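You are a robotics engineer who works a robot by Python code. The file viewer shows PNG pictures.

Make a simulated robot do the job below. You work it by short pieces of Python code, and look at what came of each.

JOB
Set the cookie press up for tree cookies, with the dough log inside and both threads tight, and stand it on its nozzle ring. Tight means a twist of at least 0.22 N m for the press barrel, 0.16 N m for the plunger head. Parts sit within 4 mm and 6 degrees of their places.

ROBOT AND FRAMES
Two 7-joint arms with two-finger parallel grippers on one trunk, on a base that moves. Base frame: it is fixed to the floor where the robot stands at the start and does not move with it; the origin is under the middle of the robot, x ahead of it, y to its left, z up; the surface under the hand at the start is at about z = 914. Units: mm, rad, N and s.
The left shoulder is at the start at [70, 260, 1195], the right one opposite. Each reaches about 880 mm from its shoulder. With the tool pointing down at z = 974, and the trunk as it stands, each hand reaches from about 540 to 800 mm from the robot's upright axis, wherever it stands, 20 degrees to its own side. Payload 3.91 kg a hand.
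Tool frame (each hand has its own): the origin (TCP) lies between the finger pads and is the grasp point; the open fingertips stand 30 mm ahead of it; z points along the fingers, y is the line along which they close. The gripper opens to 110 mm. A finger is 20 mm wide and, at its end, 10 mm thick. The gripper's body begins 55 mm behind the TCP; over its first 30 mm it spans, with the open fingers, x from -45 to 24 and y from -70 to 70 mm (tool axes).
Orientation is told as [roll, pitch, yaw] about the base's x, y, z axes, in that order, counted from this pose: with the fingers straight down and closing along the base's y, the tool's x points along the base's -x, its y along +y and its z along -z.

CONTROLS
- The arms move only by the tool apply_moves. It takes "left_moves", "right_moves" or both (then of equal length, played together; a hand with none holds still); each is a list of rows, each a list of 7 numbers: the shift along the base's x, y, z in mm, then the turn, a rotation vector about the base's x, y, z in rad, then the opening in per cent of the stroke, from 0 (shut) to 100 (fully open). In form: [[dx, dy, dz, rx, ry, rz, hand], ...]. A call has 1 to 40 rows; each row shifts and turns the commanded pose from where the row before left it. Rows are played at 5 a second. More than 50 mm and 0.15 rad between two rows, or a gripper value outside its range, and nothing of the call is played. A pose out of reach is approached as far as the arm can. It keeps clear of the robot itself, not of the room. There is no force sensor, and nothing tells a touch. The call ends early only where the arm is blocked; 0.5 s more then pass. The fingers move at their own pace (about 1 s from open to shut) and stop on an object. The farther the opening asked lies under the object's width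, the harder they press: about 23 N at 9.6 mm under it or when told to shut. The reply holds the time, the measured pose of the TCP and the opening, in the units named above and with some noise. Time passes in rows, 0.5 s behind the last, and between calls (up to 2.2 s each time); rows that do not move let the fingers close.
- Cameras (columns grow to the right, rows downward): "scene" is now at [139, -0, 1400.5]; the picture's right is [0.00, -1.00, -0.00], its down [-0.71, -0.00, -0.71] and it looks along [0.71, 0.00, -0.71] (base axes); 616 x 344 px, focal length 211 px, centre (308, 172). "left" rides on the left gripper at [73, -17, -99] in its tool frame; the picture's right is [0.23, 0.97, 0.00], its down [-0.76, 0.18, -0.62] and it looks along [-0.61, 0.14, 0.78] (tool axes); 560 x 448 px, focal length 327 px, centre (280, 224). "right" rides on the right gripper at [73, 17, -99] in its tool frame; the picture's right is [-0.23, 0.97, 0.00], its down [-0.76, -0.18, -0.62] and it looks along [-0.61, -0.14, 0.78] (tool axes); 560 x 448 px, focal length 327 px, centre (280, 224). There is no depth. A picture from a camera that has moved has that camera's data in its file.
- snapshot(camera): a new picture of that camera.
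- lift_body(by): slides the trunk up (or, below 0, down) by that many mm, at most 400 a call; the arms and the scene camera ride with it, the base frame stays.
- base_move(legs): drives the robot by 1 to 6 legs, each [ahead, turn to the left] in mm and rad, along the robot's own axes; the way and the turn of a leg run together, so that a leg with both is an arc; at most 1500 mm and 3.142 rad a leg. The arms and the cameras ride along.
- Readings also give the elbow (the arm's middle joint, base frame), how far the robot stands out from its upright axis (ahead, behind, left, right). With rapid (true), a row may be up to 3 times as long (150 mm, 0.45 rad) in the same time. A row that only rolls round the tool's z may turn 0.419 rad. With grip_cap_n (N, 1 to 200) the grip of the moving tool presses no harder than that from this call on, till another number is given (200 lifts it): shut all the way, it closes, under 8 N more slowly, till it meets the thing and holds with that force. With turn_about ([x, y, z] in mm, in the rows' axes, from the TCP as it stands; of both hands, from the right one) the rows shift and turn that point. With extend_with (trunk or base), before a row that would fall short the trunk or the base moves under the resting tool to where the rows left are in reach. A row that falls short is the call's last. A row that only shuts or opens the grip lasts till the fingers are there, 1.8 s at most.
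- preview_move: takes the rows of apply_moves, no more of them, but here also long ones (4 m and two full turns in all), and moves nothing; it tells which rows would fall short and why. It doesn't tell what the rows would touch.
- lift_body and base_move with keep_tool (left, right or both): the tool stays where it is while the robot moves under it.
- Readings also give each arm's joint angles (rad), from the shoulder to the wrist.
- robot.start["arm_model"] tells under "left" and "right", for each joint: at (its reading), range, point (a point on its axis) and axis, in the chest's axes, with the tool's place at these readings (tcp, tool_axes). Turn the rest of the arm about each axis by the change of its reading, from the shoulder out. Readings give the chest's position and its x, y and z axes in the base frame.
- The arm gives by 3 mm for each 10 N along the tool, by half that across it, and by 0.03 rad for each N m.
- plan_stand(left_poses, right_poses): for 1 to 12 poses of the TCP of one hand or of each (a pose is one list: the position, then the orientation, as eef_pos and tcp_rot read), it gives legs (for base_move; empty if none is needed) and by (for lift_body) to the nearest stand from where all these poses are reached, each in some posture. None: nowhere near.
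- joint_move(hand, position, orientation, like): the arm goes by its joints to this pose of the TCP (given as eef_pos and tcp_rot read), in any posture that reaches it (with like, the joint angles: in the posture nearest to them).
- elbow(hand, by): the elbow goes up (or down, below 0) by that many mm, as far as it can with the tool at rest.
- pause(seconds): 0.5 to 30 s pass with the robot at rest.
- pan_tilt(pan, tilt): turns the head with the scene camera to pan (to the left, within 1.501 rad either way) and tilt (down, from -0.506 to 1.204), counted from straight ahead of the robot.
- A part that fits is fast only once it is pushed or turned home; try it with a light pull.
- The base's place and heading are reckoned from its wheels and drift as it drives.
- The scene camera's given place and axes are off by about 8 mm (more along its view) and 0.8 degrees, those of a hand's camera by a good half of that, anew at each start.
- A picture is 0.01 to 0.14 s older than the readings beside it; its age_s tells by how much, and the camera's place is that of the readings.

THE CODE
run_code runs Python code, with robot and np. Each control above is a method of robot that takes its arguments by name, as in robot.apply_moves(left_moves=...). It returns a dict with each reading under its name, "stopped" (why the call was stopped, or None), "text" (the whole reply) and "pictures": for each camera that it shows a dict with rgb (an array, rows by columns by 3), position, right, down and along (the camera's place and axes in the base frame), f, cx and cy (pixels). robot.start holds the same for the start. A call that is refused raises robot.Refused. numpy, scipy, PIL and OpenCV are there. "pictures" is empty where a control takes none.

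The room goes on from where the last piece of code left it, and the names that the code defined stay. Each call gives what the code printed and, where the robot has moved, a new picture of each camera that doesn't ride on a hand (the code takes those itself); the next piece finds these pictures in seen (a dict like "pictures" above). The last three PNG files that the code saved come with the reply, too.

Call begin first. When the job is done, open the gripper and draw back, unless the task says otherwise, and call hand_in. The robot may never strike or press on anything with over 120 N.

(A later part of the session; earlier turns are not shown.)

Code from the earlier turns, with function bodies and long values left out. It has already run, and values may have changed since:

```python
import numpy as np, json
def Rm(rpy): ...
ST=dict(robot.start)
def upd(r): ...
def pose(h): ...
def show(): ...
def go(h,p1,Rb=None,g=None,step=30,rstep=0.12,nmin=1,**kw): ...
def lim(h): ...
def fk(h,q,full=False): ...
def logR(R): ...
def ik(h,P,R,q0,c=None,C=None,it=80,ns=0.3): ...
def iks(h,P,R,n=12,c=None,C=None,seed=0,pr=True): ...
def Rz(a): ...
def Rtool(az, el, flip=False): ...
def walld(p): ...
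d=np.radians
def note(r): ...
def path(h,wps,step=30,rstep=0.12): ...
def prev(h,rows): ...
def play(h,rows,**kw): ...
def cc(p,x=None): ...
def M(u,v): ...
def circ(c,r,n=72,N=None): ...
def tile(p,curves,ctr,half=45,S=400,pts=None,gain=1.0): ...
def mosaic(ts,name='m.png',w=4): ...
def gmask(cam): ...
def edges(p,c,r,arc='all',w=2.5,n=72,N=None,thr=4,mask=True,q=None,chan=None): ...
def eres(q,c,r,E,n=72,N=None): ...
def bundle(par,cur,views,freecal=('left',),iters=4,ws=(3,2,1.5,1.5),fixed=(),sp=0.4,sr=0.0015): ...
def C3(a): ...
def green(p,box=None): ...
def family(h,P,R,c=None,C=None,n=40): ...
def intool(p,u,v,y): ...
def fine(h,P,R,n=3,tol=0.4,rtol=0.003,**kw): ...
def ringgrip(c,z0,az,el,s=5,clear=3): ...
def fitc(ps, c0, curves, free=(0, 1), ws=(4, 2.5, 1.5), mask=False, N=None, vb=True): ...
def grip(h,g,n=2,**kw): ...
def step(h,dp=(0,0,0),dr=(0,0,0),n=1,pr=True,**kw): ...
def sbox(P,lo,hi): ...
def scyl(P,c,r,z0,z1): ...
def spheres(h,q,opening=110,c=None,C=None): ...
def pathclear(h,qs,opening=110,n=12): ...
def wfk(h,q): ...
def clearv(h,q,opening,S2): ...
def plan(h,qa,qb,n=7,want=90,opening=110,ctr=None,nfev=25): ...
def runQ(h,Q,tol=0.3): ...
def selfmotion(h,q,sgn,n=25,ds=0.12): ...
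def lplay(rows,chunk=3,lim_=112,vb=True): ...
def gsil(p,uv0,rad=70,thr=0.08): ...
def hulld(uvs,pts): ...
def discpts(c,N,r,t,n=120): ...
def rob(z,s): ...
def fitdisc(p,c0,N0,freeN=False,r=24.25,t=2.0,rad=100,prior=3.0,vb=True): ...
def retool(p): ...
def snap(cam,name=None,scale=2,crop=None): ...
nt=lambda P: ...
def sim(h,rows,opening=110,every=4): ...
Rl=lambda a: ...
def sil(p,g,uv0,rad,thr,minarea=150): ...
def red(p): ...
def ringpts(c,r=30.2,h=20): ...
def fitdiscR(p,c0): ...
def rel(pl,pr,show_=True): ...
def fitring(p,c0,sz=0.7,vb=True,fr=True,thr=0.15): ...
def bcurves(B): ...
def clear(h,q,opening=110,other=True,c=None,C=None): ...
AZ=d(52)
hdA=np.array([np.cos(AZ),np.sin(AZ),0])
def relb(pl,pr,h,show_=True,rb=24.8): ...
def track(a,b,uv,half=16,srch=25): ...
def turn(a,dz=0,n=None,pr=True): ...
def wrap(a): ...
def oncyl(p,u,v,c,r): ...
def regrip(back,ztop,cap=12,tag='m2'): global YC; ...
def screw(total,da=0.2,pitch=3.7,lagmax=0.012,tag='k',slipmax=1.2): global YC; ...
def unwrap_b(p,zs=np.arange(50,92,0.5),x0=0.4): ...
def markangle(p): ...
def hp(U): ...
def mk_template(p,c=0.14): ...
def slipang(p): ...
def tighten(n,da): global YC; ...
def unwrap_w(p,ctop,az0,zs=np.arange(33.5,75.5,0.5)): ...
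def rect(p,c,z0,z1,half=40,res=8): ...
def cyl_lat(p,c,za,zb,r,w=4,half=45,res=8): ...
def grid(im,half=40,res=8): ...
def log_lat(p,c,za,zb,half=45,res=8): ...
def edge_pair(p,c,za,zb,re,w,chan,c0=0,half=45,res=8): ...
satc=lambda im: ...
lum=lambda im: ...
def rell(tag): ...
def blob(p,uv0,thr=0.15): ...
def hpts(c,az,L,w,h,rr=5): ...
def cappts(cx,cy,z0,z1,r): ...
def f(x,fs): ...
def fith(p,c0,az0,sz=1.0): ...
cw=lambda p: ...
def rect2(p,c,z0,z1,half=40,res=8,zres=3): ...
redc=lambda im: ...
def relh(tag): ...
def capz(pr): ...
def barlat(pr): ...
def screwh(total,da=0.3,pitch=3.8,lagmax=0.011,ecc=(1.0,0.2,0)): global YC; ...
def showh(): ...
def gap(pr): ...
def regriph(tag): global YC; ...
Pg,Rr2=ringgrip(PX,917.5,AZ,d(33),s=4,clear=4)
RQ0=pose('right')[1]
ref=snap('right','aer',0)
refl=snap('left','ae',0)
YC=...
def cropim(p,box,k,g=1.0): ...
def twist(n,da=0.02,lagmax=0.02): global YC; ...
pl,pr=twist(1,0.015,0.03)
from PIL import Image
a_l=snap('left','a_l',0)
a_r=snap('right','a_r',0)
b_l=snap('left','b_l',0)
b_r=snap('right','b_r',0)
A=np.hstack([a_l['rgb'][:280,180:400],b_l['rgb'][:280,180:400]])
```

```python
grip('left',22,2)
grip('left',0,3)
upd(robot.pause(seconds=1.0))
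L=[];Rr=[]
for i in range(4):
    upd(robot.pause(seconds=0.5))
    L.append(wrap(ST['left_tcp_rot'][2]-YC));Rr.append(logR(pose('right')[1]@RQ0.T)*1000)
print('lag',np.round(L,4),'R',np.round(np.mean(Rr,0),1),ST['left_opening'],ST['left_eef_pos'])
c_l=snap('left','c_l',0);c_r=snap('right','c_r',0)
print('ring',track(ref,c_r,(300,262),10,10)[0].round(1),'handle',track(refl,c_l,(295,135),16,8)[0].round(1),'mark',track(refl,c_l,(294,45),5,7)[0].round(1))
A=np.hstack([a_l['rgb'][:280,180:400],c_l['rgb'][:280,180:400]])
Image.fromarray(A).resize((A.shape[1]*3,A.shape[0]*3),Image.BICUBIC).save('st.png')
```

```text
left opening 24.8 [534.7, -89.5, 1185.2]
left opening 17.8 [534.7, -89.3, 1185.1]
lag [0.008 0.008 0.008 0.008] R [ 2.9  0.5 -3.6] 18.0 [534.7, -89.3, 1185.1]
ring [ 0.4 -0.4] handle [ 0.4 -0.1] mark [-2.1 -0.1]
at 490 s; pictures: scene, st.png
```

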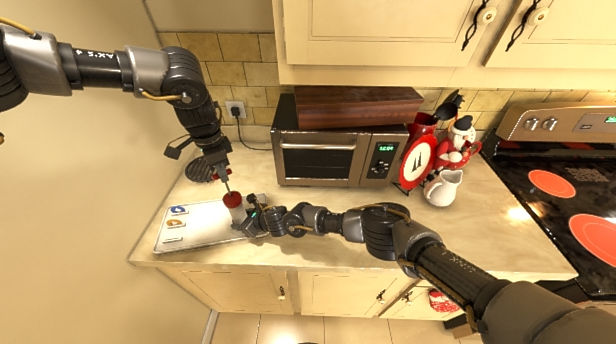

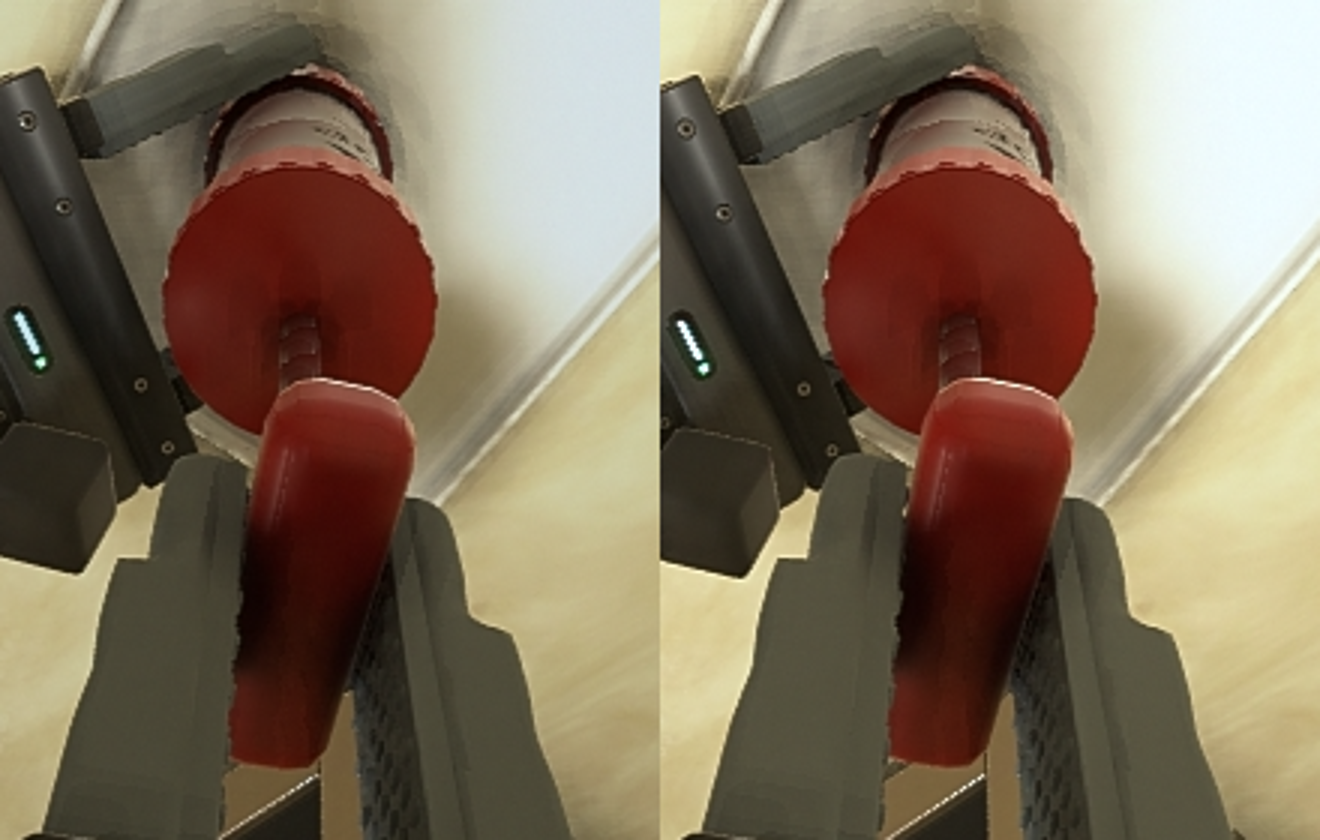

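```python
pl,pr=twist(2,0.015,0.022)
show()
```

```text
0 yaw -1.245 lag 0.0160 open 18.0 R [  2.9   0.5 -10.6] 58.1 ring [ 0.4 -0.4] handle [ 0.4 -0.1] mark [-2.1 -0.1]
1 yaw -1.260 lag 0.0160 open 18.0 R [  2.6   0.  -16.5] 58.1 ring [ 0.4 -0.4] handle [ 0.4 -0.1] mark [-1.9 -0.1]
left [534.5, -89.6, 1185.1] [-0.004, 0.004, -1.244] open 18.0 q [2.011, 0.449, -2.171, 1.662, -1.141, 0.361, 1.702] elb [406.2, 99.5, 1528.2]
right [525.0, -100.9, 946.7] [0.004, 0.995, -2.247] open 58.1 q [0.984, -0.155, -1.759, 0.972, -0.12, -0.223, -1.936] elb [270.0, -460.1, 1186.1]
t 491.6 chest [-63.4, -212.9, 1392.5] base [-59.2, -213.8, -0.204] out [621.0, 284.0, 482.0, 325.0]
at 492 s; pictures: scene
```

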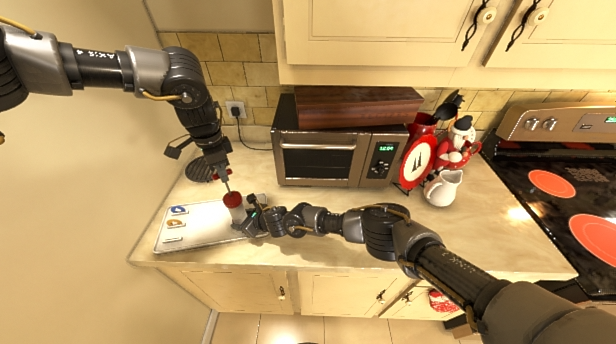

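```python
grip('left',50,3)
step('left',(0,0,55),n=4)
rows=path('left',[([420,-110,1330],Rm([0,0,-2.0]),100)],step=20)
try:
    print(sim('left',rows))
except Exception as e: print('sim',e)
print(robot.preview_move(left_moves=rows)['text'][:500])
p=snap('left','l',1)
```

```text
left opening 54.6 [534.9, -89.3, 1184.9]
left [536.0, -89.8, 1237.6] [-0.002, 0.003, -1.263] 54.6
3 [ 478. -100. 1284.] [ 2.27  0.46 -2.14  1.87 -1.17  0.52  1.49] 0.0 0.3
7 [ 420. -110. 1330.] [ 2.41  0.46 -2.09  2.05 -1.14  0.62  1.3 ] 0.0 0.32
{'wall': (94, 'elbow'), 'counter': (304, 'finger'), 'oven': (127, 'body'), 'cab': (118, 'body'), 'decor': (607, 'body'), 'press': (41, 'finger'), 'arm': (127, 'finger')}
None
every row is in reach
at 494 s; pictures: scene, l.png
```

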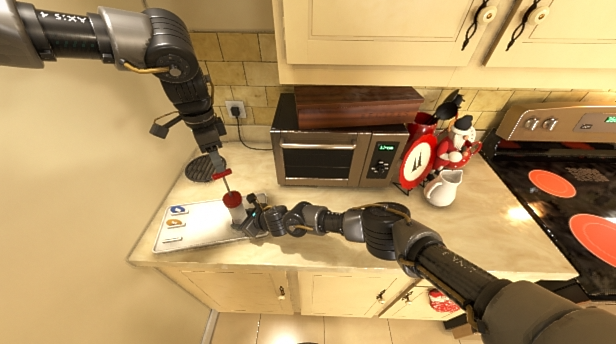

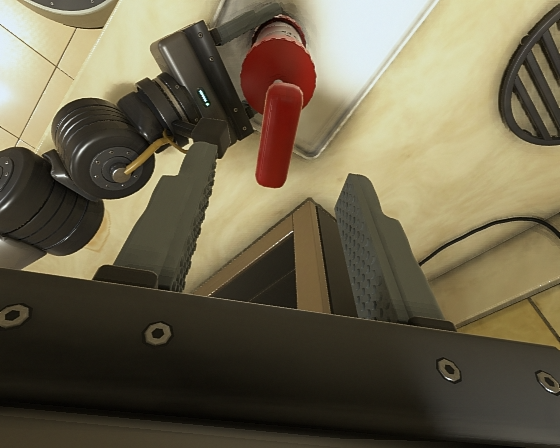

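```python
lplay(rows)
grip('right',72,2)
upd(robot.pause(seconds=1.0))
show()
tile_=np.hstack([snap('left','l',0)['rgb'],snap('right','r',0)['rgb']])
Image.fromarray(tile_).save('st.png')
```

```text
[492.7, -96.5, 1273.4] [2.225, 0.459, -2.138, 1.822, -1.189, 0.499, 1.532] [374.6, 111.4, 1594.6] 177
[447.2, -104.8, 1307.8] [2.316, 0.475, -2.073, 1.97, -1.199, 0.552, 1.388] [350.5, 118.2, 1621.2] 175
[417.6, -111.4, 1332.8] [2.395, 0.469, -2.042, 2.044, -1.185, 0.613, 1.295] [329.7, 117.0, 1641.7] 181
right opening 79.3 [525.1, -101.2, 946.6]
left [418.7, -111.6, 1331.2] [0.002, 0.002, -1.998] open 109.3 q [2.393, 0.468, -2.042, 2.04, -1.183, 0.613, 1.295] elb [333.0, 119.7, 1638.0]
right [525.4, -101.2, 946.6] [-0.001, 0.994, -2.237] open 79.3 q [0.99, -0.155, -1.759, 0.967, -0.131, -0.204, -1.936] elb [272.2, -457.1, 1185.7]
t 499.6 chest [-61.5, -212.8, 1392.5] base [-59.2, -213.8, -0.204] out [611.0, 284.0, 481.0, 325.0]
at 500 s; pictures: scene, st.png
```

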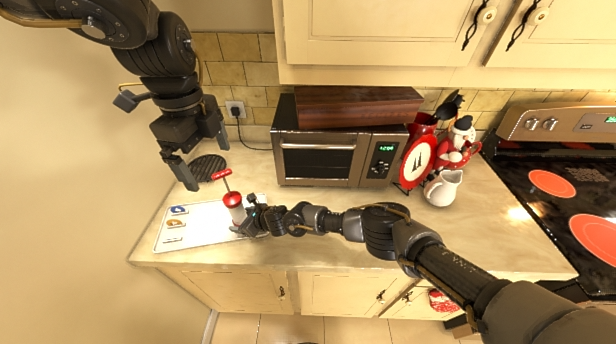

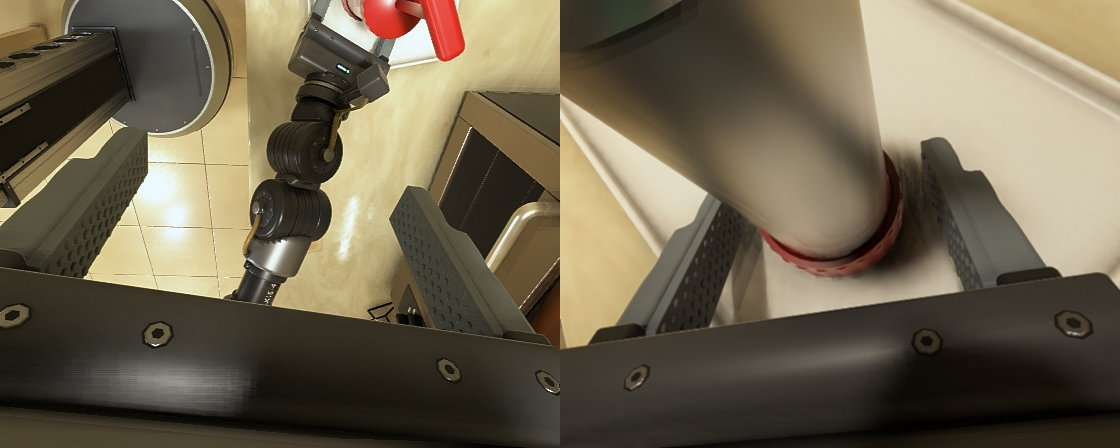

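```python
P0=np.array(ST['right_eef_pos']);Z=np.array([0,0,1.])
rows=path('right',[(P0-30*hdA+14*Z,Rr2),(P0-75*hdA+45*Z,Rr2)],step=10)
sim('right',rows,opening=79)
print(robot.preview_move(right_moves=rows)['text'][:300])
play('right',rows)
show()
snap('right','r',1);
```

```text
3 [ 507. -125.  961.] [ 1.   -0.04 -1.75  1.18 -0.14 -0.3  -1.94] 0.0 0.36
7 [ 488. -148.  981.] [ 1.03  0.06 -1.73  1.37 -0.16 -0.39 -1.92] 0.0 0.46
9 [ 479. -160.  992.] [ 1.04  0.11 -1.72  1.46 -0.17 -0.43 -1.91] 0.0 0.51
{'wall': (310, 'finger'), 'counter': (14, 'finger'), 'oven': (123, 'body'), 'cab': (238, 'elbow'), 'decor': (176, 'elbow'), 'press': (5, 'finger'), 'arm': (168, 'cam')}
every row is in reach
left [418.4, -112.1, 1331.3] [0.002, 0.002, -1.998] open 109.3 q [2.393, 0.468, -2.042, 2.04, -1.183, 0.613, 1.295] elb [333.0, 119.7, 1638.0]
right [479.5, -161.3, 990.1] [-0.001, 0.994, -2.237] open 79.3 q [1.051, 0.101, -1.742, 1.449, -0.162, -0.419, -1.895] elb [273.8, -555.8, 1199.3]
t 502.1 chest [-61.7, -213.3, 1392.5] base [-59.2, -213.8, -0.204] out [579.0, 284.0, 481.0, 335.0]
at 502 s; pictures: scene, r.png
```

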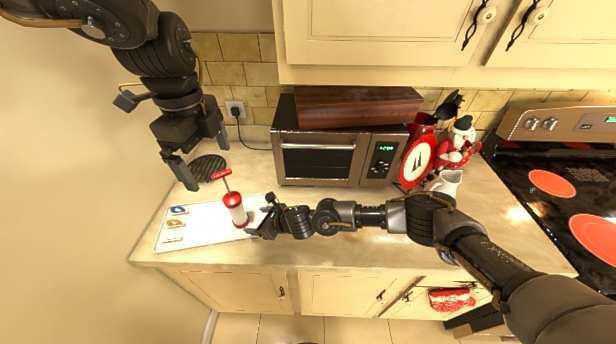

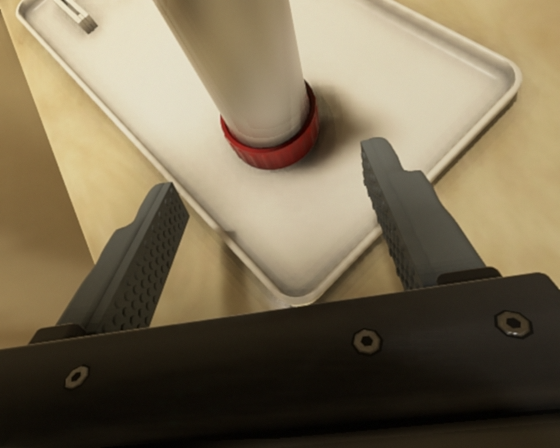

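```python
rows=path('right',[(np.array([445,-205,1040.]),Rr2),(np.array([415,-243,1090.]),Rtool(AZ,d(-3)),100)],step=15)
sim('right',rows,opening=110)
pv=robot.preview_move(right_moves=rows)['text'];print(pv[:300])
if 'every row is in reach' in pv:
    play('right',rows)
    upd(robot.pause(seconds=3.0))
show()
snap('right','r',2);
```

```text
3 [ 452. -196. 1030.] [ 1.1   0.24 -1.72  1.7  -0.21 -0.52 -1.85] 0.0 0.64
7 [ 430. -224. 1065.] [ 0.95  0.39 -1.72  1.83  0.2  -0.39 -2.17] 0.0 0.68
10 [ 415. -243. 1090.] [ 0.81  0.44 -1.69  1.81  0.47 -0.09 -2.35] 0.0 0.65
{'wall': (376, 'finger'), 'counter': (64, 'finger'), 'oven': (127, 'finger'), 'cab': (219, 'elbow'), 'decor': (135, 'elbow'), 'press': (63, 'finger'), 'arm': (154, 'cam')}
every row is in reach
left [418.6, -111.8, 1331.2] [0.002, 0.002, -1.998] open 109.3 q [2.391, 0.468, -2.042, 2.042, -1.183, 0.611, 1.297] elb [333.0, 119.7, 1638.0]
right [415.7, -241.6, 1091.2] [3.013, 1.525, 0.777] open 110.0 q [0.819, 0.433, -1.705, 1.81, 0.482, -0.101, -2.356] elb [178.4, -664.6, 1148.9]
t 508.3 chest [-61.6, -213.0, 1392.9] base [-59.2, -213.8, -0.204] out [546.0, 284.0, 481.0, 455.0]
at 508 s; pictures: scene, r.png
```

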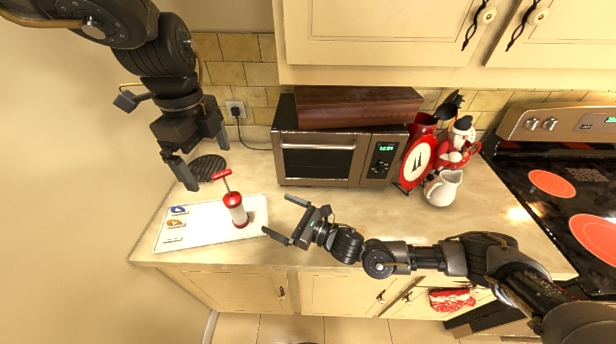

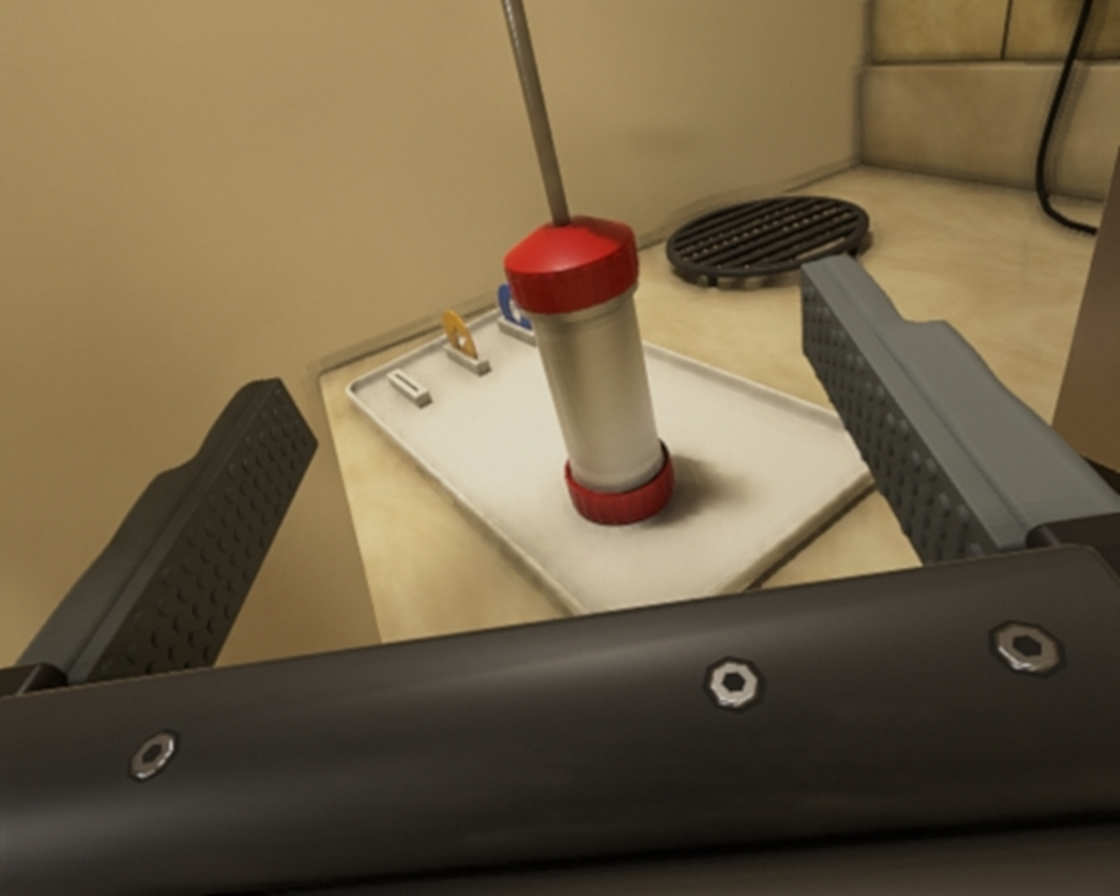

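Request:
hand_in()

```text
Handed in.
```

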